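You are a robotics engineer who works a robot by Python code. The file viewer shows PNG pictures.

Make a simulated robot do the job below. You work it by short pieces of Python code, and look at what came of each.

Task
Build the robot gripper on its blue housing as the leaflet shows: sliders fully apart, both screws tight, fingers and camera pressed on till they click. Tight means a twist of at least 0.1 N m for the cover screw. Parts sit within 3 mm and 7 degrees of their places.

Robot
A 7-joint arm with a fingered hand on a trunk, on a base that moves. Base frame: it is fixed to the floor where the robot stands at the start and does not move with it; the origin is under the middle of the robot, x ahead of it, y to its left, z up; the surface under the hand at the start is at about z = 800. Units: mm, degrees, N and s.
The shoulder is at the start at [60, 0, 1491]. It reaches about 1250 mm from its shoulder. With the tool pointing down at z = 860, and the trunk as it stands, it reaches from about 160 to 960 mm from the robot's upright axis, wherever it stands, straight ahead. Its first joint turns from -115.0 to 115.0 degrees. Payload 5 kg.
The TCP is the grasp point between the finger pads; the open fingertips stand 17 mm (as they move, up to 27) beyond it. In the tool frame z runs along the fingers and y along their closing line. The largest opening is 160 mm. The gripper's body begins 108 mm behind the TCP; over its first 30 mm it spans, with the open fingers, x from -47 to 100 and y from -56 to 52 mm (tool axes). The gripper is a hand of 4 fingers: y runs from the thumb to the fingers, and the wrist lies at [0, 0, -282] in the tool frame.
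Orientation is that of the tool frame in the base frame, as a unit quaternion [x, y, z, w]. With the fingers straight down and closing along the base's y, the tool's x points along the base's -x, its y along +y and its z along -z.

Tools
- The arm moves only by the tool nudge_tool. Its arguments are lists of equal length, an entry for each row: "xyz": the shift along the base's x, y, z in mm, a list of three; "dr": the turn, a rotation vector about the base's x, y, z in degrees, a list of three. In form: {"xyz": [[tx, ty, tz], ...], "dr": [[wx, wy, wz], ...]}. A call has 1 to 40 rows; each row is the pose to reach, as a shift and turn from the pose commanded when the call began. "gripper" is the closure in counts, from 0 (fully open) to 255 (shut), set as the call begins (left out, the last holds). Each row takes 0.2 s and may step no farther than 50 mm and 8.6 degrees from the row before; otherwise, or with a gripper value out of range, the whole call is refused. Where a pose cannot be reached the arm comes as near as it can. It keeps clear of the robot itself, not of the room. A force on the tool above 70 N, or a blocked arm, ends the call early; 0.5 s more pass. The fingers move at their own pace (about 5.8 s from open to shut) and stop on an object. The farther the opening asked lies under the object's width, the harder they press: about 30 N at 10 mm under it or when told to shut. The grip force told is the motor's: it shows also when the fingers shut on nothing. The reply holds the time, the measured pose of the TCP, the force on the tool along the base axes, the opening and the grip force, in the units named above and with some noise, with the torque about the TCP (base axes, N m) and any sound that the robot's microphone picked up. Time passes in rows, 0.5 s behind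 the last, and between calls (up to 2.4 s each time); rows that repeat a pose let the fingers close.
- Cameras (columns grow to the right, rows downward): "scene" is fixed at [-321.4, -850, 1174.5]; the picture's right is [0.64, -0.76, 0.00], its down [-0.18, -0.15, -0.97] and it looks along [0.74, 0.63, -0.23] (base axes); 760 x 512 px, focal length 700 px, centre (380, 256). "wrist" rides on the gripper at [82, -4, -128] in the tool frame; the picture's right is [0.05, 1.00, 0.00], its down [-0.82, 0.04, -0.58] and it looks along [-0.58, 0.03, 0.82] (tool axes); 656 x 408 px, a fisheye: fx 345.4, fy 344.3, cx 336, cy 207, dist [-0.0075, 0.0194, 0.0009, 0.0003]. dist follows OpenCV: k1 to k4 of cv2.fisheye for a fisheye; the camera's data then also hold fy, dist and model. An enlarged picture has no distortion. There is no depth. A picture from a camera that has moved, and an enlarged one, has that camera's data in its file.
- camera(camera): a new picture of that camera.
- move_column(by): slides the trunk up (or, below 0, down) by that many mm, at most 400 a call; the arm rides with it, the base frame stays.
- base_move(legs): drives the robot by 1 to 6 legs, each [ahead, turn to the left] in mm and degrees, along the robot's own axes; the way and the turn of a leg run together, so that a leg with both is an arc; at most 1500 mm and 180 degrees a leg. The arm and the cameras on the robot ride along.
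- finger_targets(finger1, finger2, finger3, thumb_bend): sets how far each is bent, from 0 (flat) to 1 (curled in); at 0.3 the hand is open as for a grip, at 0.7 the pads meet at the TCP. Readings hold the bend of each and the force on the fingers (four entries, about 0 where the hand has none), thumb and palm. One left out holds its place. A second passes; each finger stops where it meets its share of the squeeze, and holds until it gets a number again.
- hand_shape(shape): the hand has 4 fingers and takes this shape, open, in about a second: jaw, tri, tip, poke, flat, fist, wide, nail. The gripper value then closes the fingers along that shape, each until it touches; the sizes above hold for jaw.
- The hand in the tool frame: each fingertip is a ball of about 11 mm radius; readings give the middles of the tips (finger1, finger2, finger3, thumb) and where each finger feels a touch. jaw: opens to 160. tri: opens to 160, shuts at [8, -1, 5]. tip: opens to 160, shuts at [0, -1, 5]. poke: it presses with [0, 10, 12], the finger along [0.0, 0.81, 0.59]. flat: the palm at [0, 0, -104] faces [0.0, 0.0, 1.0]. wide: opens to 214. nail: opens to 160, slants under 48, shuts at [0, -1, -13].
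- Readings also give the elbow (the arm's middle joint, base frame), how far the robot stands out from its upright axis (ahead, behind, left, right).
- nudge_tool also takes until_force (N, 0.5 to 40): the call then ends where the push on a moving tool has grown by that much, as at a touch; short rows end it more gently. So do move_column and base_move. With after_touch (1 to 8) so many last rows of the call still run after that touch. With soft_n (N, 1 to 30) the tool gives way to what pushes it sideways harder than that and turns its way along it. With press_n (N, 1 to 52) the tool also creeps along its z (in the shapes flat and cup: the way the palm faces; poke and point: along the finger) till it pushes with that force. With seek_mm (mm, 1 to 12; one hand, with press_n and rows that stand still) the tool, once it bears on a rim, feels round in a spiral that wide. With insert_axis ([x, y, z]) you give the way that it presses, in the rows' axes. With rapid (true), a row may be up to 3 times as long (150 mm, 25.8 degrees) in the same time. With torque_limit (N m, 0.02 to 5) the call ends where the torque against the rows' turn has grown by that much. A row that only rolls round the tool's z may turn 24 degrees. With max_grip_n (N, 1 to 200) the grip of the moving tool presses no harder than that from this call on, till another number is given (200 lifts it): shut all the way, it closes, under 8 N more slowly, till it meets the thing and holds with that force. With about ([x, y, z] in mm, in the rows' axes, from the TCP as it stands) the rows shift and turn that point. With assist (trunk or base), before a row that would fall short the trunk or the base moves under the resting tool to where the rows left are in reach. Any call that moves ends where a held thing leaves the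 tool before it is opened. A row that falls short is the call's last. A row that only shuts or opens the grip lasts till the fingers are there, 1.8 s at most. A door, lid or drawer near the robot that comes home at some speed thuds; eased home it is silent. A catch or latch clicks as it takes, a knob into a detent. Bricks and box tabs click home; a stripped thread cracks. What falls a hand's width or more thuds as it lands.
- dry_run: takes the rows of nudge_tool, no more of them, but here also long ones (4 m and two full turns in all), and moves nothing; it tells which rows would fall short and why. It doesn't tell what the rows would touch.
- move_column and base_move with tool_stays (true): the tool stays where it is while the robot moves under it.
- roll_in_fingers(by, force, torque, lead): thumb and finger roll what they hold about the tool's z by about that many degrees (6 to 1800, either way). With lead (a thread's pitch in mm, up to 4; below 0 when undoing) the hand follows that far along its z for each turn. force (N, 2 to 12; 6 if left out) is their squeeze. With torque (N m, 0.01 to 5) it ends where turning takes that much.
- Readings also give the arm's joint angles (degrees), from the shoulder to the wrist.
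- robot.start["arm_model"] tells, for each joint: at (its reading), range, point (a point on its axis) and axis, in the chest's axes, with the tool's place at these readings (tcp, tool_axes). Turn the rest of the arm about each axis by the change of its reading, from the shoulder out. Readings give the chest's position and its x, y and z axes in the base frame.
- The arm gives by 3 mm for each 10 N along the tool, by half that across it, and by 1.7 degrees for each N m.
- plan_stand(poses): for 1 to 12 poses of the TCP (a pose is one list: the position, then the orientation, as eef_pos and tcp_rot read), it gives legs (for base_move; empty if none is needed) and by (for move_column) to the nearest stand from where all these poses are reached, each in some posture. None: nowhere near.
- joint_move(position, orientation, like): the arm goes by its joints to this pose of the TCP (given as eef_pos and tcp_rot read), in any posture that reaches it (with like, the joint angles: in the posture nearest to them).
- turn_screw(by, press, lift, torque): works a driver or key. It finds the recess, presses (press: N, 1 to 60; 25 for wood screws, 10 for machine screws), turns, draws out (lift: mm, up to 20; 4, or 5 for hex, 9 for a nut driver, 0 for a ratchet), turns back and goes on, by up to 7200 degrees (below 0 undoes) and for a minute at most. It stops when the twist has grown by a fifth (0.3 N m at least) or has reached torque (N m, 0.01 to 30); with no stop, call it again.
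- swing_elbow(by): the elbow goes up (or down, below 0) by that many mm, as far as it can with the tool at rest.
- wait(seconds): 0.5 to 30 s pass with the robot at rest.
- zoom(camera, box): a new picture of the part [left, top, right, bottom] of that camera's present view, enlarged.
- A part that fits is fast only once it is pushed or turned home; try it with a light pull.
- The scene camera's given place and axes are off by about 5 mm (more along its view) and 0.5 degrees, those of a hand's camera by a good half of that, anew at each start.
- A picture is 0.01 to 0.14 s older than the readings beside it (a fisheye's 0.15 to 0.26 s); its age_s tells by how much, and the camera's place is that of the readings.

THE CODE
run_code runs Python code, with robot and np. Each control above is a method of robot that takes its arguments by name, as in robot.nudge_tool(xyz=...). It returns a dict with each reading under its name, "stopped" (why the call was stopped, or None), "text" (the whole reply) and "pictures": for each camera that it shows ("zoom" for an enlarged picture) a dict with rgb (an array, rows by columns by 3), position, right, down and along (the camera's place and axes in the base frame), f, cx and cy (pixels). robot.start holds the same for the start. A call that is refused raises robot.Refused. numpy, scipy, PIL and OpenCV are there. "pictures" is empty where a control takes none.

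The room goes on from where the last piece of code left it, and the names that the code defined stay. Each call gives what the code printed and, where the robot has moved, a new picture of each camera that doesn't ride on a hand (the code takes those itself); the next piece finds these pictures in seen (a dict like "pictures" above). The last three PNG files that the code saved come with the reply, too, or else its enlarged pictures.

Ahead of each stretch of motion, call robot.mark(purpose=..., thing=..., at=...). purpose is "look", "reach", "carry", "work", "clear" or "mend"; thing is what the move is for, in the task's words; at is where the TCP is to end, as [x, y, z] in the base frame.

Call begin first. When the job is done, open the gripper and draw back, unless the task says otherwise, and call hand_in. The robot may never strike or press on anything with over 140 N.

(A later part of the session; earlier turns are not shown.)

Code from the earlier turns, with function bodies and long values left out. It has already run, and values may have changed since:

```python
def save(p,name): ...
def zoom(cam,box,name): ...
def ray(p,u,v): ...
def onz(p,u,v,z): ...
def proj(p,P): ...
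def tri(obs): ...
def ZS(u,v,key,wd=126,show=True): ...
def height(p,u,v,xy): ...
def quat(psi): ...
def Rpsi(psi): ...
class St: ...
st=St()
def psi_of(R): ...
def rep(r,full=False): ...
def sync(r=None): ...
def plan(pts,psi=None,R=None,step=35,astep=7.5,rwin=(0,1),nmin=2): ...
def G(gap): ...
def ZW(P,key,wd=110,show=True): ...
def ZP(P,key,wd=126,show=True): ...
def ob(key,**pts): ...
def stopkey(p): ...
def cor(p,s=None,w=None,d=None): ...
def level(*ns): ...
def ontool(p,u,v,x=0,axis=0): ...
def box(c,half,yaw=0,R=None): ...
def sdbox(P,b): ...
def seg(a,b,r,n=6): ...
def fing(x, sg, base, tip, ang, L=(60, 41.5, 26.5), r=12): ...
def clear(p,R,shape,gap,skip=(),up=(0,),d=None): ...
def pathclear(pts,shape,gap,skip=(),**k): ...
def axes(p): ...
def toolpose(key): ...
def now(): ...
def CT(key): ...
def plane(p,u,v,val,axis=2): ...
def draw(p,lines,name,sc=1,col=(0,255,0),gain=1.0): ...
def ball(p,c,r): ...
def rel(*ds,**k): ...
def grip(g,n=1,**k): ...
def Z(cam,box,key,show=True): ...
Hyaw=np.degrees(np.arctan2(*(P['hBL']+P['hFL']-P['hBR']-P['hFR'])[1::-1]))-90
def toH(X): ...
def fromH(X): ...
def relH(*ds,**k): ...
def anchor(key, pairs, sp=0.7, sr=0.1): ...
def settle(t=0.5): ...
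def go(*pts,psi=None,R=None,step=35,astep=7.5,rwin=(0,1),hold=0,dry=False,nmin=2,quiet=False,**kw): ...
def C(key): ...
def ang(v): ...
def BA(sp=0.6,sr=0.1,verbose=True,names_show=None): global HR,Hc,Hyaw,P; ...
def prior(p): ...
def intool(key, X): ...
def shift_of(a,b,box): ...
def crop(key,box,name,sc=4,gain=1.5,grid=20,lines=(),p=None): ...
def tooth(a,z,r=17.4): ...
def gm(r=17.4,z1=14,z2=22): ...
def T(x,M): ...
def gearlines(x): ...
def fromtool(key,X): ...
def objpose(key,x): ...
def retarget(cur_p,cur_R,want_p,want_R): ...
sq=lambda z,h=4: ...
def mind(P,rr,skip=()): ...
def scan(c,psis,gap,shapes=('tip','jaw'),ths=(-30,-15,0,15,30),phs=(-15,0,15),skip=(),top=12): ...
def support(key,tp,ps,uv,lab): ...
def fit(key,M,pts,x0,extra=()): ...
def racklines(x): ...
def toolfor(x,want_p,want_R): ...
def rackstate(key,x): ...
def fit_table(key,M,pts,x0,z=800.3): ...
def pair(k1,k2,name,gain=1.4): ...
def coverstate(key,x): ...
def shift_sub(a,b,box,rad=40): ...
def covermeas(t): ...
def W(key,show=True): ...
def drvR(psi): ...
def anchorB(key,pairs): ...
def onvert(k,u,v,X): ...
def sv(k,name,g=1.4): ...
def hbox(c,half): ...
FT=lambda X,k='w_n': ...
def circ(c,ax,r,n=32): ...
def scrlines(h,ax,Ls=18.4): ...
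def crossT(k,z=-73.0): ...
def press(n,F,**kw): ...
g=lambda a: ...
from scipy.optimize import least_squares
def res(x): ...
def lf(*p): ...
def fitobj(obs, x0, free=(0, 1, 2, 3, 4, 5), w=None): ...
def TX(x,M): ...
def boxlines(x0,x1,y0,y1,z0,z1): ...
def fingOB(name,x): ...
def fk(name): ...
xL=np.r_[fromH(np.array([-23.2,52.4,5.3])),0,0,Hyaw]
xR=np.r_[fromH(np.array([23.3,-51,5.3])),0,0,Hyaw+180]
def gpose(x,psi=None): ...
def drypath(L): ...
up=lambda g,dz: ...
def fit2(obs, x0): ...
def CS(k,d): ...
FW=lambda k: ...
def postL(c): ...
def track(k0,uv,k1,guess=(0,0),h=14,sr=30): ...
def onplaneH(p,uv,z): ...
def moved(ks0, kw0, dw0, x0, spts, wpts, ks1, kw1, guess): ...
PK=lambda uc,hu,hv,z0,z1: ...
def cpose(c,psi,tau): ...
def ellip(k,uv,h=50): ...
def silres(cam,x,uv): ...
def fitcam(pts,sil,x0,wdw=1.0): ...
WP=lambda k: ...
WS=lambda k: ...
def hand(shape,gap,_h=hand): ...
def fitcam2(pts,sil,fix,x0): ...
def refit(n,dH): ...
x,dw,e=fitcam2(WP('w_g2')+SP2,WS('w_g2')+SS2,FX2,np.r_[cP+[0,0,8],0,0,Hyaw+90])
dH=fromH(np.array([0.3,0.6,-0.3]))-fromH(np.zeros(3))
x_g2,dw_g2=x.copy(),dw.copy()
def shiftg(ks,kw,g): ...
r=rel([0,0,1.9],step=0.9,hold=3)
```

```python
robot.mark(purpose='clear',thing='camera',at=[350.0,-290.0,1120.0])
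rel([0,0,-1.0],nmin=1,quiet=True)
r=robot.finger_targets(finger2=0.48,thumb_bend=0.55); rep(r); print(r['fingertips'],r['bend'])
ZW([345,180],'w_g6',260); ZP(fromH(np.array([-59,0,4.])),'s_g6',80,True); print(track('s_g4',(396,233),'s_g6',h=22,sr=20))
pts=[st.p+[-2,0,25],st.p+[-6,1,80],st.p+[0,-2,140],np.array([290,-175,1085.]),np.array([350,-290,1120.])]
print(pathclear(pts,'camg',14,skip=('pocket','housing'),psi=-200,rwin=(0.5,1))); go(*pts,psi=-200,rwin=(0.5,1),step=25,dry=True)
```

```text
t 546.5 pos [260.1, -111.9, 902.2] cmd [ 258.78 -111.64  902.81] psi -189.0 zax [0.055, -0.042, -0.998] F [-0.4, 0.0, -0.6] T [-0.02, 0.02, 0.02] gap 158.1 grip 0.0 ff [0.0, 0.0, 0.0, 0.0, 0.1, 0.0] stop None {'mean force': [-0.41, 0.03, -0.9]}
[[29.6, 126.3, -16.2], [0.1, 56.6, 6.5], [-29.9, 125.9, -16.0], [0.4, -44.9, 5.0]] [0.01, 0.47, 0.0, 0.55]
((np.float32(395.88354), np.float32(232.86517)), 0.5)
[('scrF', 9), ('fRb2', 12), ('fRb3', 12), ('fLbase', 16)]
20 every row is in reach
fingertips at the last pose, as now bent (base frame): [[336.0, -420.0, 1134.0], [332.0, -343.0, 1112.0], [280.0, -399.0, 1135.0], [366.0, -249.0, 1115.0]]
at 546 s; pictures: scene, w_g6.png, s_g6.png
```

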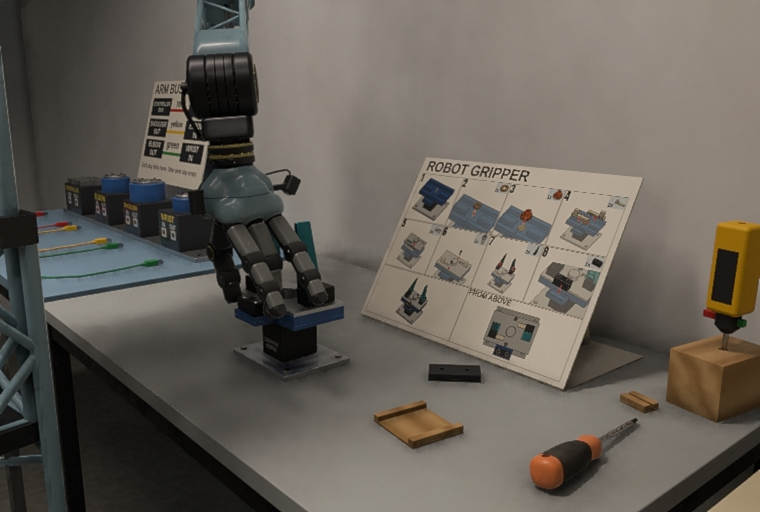

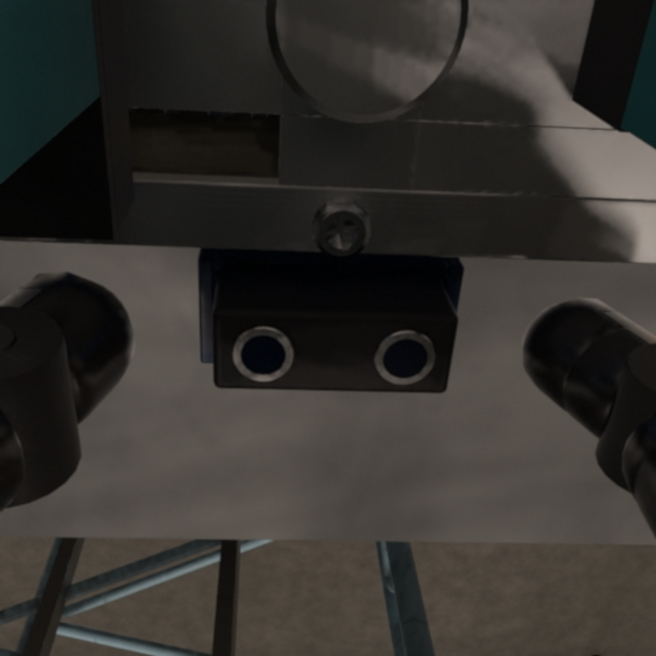

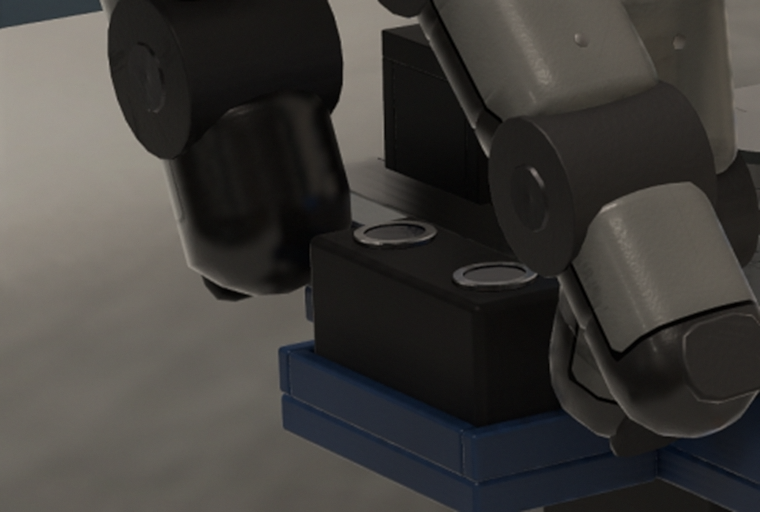

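```python
pts=[st.p+[-2,0,25],st.p+[-6,1,80],st.p+[0,-2,142],np.array([295,-155,1092.]),np.array([355,-215,1125.])]
print(pathclear(pts,'tip',150,skip=('pocket',),psi=-195,rwin=(0.5,1)))
r=go(*pts,psi=-195,rwin=(0.5,1),step=22,gripper=0); r=settle(); print(r['fingertips'],r['shape'])
ZW(fromH(np.array([-8,0,15.])),'w_h1',200); ZP(fromH(np.array([-10,0,45.])),'s_h1',170,True); ZP(fromH(np.array([-10,0,5.])),'s_h2',130,True)
```

```text
[('housing', 4), ('fRb1', 10), ('fRb2', 10), ('fRb0', 11)]
[resync]
[rot differs]
t 549.1 pos [263.1, -117.4, 1050.8] cmd [ 261.78 -117.14 1050.8 ] psi -189.1 zax [0.051, -0.038, -0.998] F [0.2, 0.1, 0.6] T [0.02, 0.03, 0.03] gap 159.3 grip 0.0 ff [0.0, 0.0, 0.0, 0.0, 0.0, 0.0] stop None {'out of reach, approached as far as the arm can': 'row 10 (row 10: joint 4 at its end (1 is at the shoulder); short by 20.0 mm and 1.0 degrees)', "joints allow a turn about the tool's z of": [250.0, -30.0]}
t 549.6 pos [263.6, -118.5, 1050.6] cmd [ 261.78 -117.14 1050.8 ] psi -189.1 zax [0.051, -0.038, -0.998] F [0.3, -0.8, 0.1] T [-0.02, 0.03, 0.01] gap 159.3 grip 0.1 ff [0.0, 0.1, 0.1, 0.1, 0.1, 0.0] stop None {'mean force': [0.09, 0.39, -0.07]}
[[30.3, 124.9, -15.3], [0.2, 89.9, 6.4], [-29.5, 124.6, -15.4], [0.5, -93.1, 4.2]] tip
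at 550 s; pictures: scene, w_h1.png, s_h1.png, s_h2.png
```

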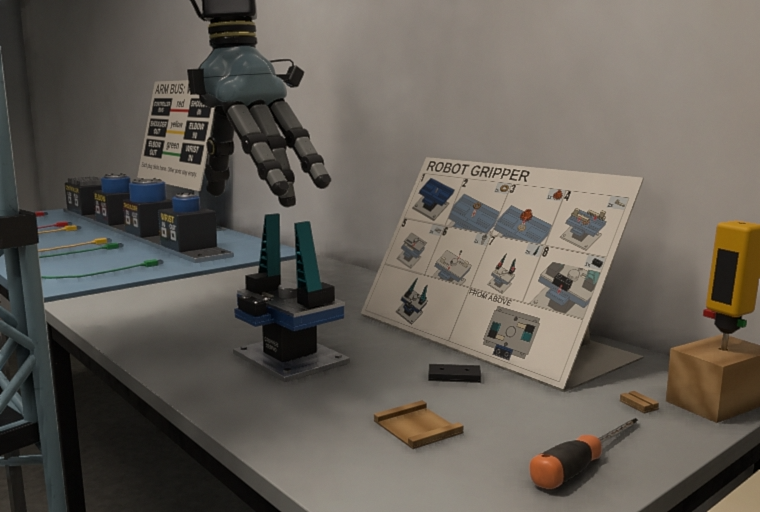

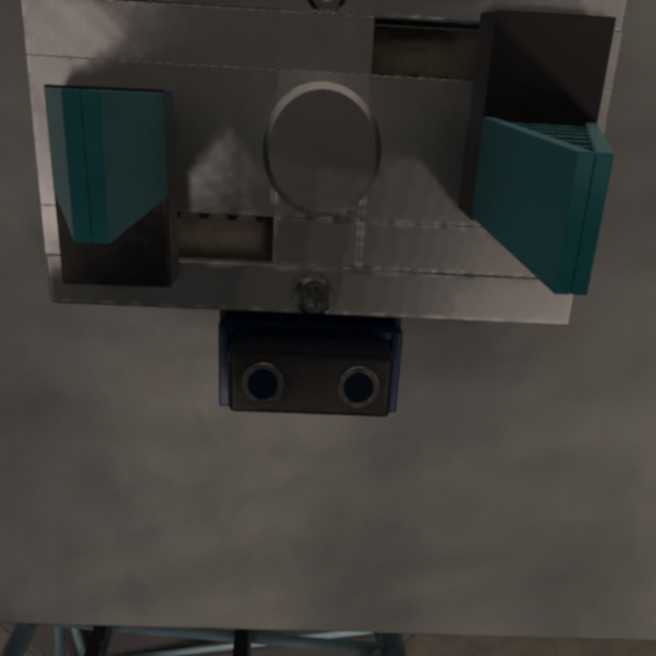

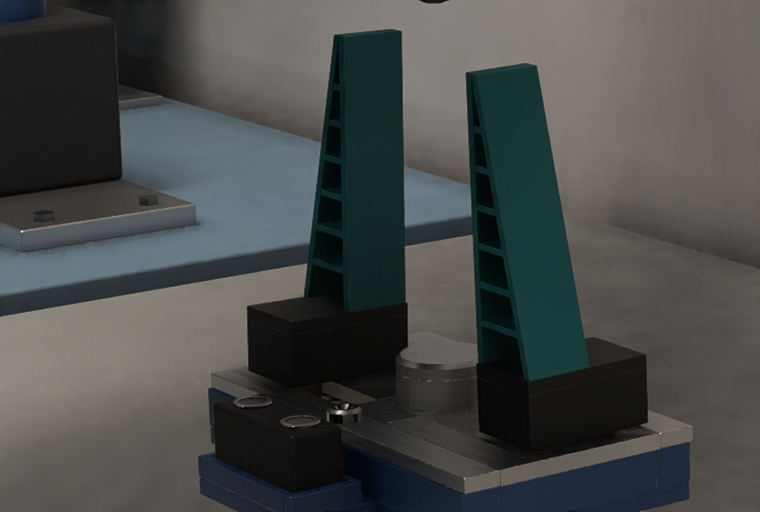

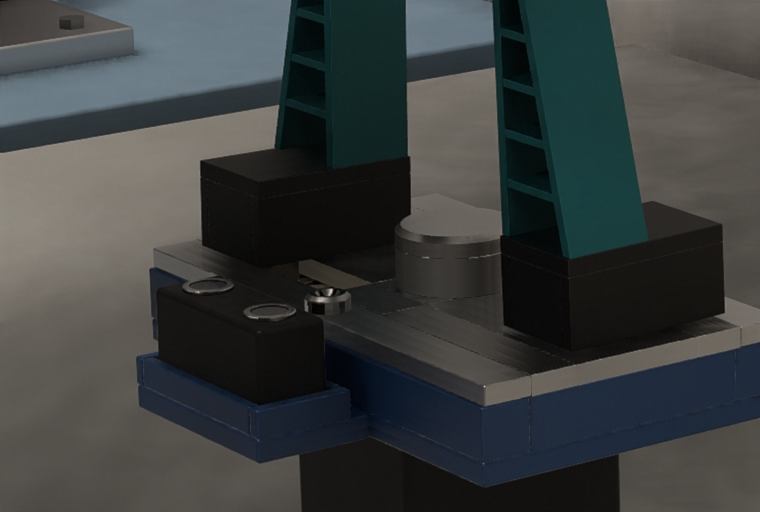

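```python
sync()
oL=[('s_h1',(247.5,306),(-9,14,22)),('s_h1',(249.5,371),(-9,14,0)),('s_h1',(407,302.5),(34,-14,22)),('s_h1',(401.5,30),(34,-14,112)),('s_h1',(342,36),(12,-14,112)),('w_h1',(45,85),(34,14,22)),('w_h1',(164,90),(34,-14,22)),('w_h1',(62,284),(-9,14,22)),('w_h1',(171,287),(-9,-14,22)),('w_h1',(107,243),(12,-14,112))]
oR=[('s_h1',(477,364),(34,-14,22)),('s_h1',(529,379),(34,14,22)),('s_h1',(647,353.5),(-9,14,22)),('s_h1',(647.5,423),(-9,14,0)),('s_h1',(467,72),(34,-14,112)),('w_h1',(495,11),(-9,-14,22)),('w_h1',(615,17),(-9,14,22)),('w_h1',(485,117),(12,-14,22)),('w_h1',(557,291),(34,-14,112)),('w_h1',(579,151),(12,-14,112))]
for nm,o_,x0 in (('left',oL,xL),('right',oR,xR)):
    x,dw,e=fit2(o_,x0); print(nm,toH(x[:3]),np.round(x[3:]-[0,0,Hyaw],1),dw,np.abs(e).max())
cw=CS('w_h1',dw); print('cover corners',toH(onplaneH(cw,(50,302),5)),toH(onplaneH(cw,(569,323),5)),'screw',toH(onplaneH(cw,(313,294),9.3)),'lenses',toH(onplaneH(cw,(262.5,383),11.7)),toH(onplaneH(cw,(358,387),11.7)))
pts=[np.array([275,-190,1058.]),np.array([320,-280,1085.]),np.array([370,-350,1120.])]
print(pathclear(pts,'tip',160,R=Rpsi(-195))); go(*pts,R=Rpsi(-195),step=25,dry=True)
```

```text
left [-22.77  51.52   5.89] [-0.4  1.3 -0.2] [-1.47  0.81 -1.58] 2.2
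right [ 22.6  -52.43   5.73] [ -0.2   0.8 180.3] [-0.24  1.23  1.91] 2.1
cover corners [-40.62  76.33   5.  ] [-41.65 -74.37   5.  ] screw [-35.21   1.2    9.3 ] lenses [-59.96  15.3   11.7 ] [-60.29 -12.89  11.7 ]
[('fLb3', 37), ('fRb3', 48), ('fLb2', 59), ('fRb2', 66)]
14 every row is in reach
fingertips at the last pose, as now bent (base frame): [[366.0, -478.0, 1135.0], [346.0, -436.0, 1114.0], [308.0, -463.0, 1135.0], [393.0, -260.0, 1116.0]]
at 550 s; pictures: scene
```

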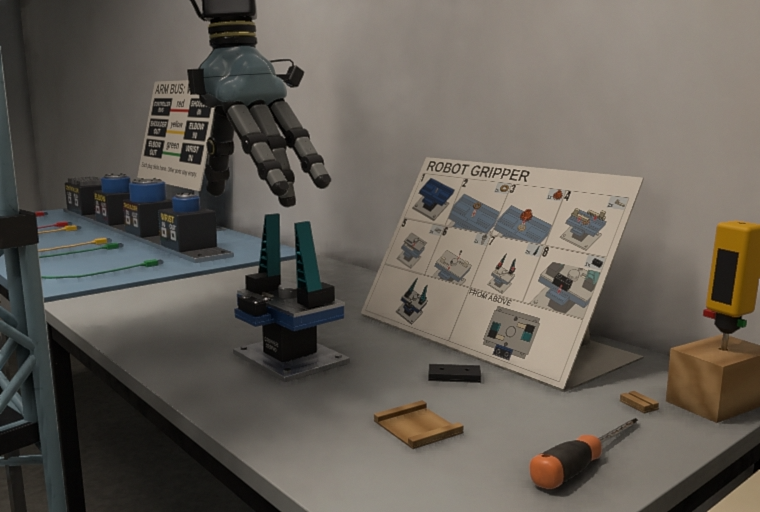

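```python
robot.mark(purpose='clear',thing='robot gripper',at=[370.0,-350.0,1120.0])
go(*pts,R=Rpsi(-195),step=25); settle(1.0)
ZP(fromH(np.array([-10,0,35.])),'s_h3',190,True); ZW(fromH(np.array([0,0,20.])),'w_h3',190); ZS(700,320,'s_h4',220,True)
```

```text
t 553.0 pos [370.2, -350.3, 1118.6] cmd [ 370. -350. 1120.] psi -194.9 zax [-0.001, -0.004, -1.0] F [0.0, 0.1, -0.2] T [-0.03, 0.05, 0.01] gap 159.3 grip 0.1 ff [0.0, 0.1, 0.0, 0.1, 0.0, 0.1] stop None {"joints allow a turn about the tool's z of": [200.0, -120.0]}
t 554.0 pos [370.1, -350.3, 1118.5] cmd [ 370. -350. 1120.] psi -194.9 zax [-0.001, -0.004, -1.0] F [-0.4, -0.8, -1.2] T [0.0, 0.01, 0.01] gap 159.3 grip 0.0 ff [0.0, 0.1, 0.1, 0.0, 0.1, 0.0] stop None {'mean force': [-0.13, 0.15, 0.06]}
at 554 s; pictures: scene, s_h3.png, w_h3.png, s_h4.png
```

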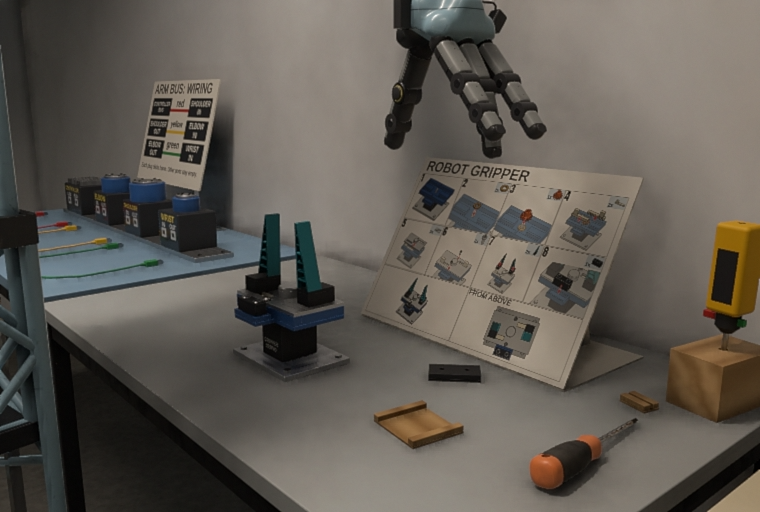

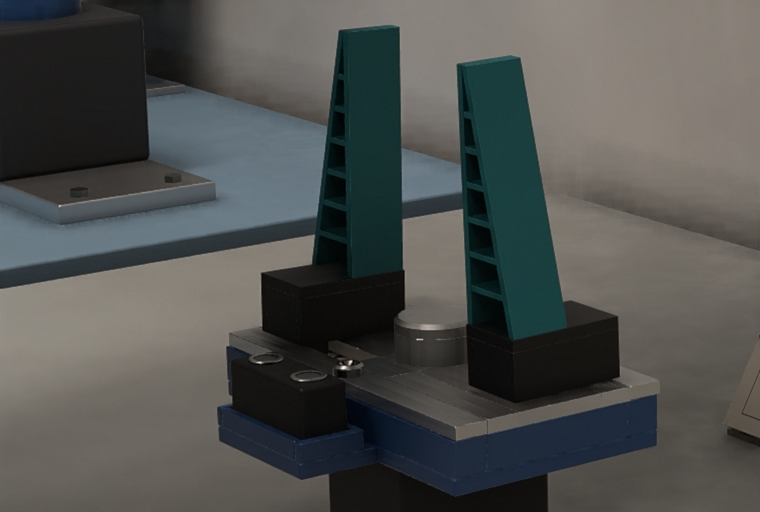

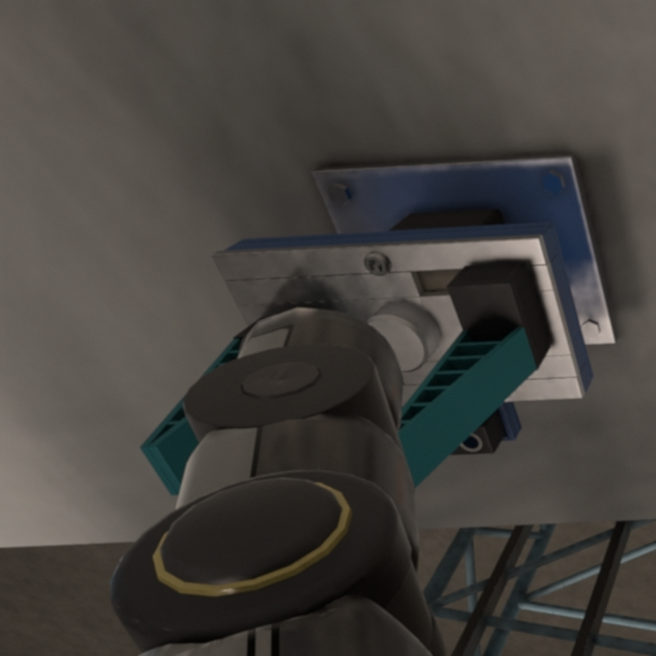

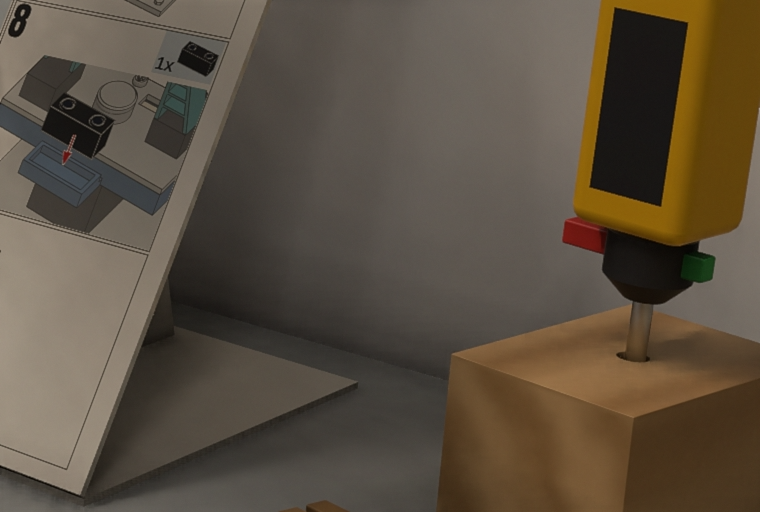

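Request:
hand_in()

```text
Handed in.
```

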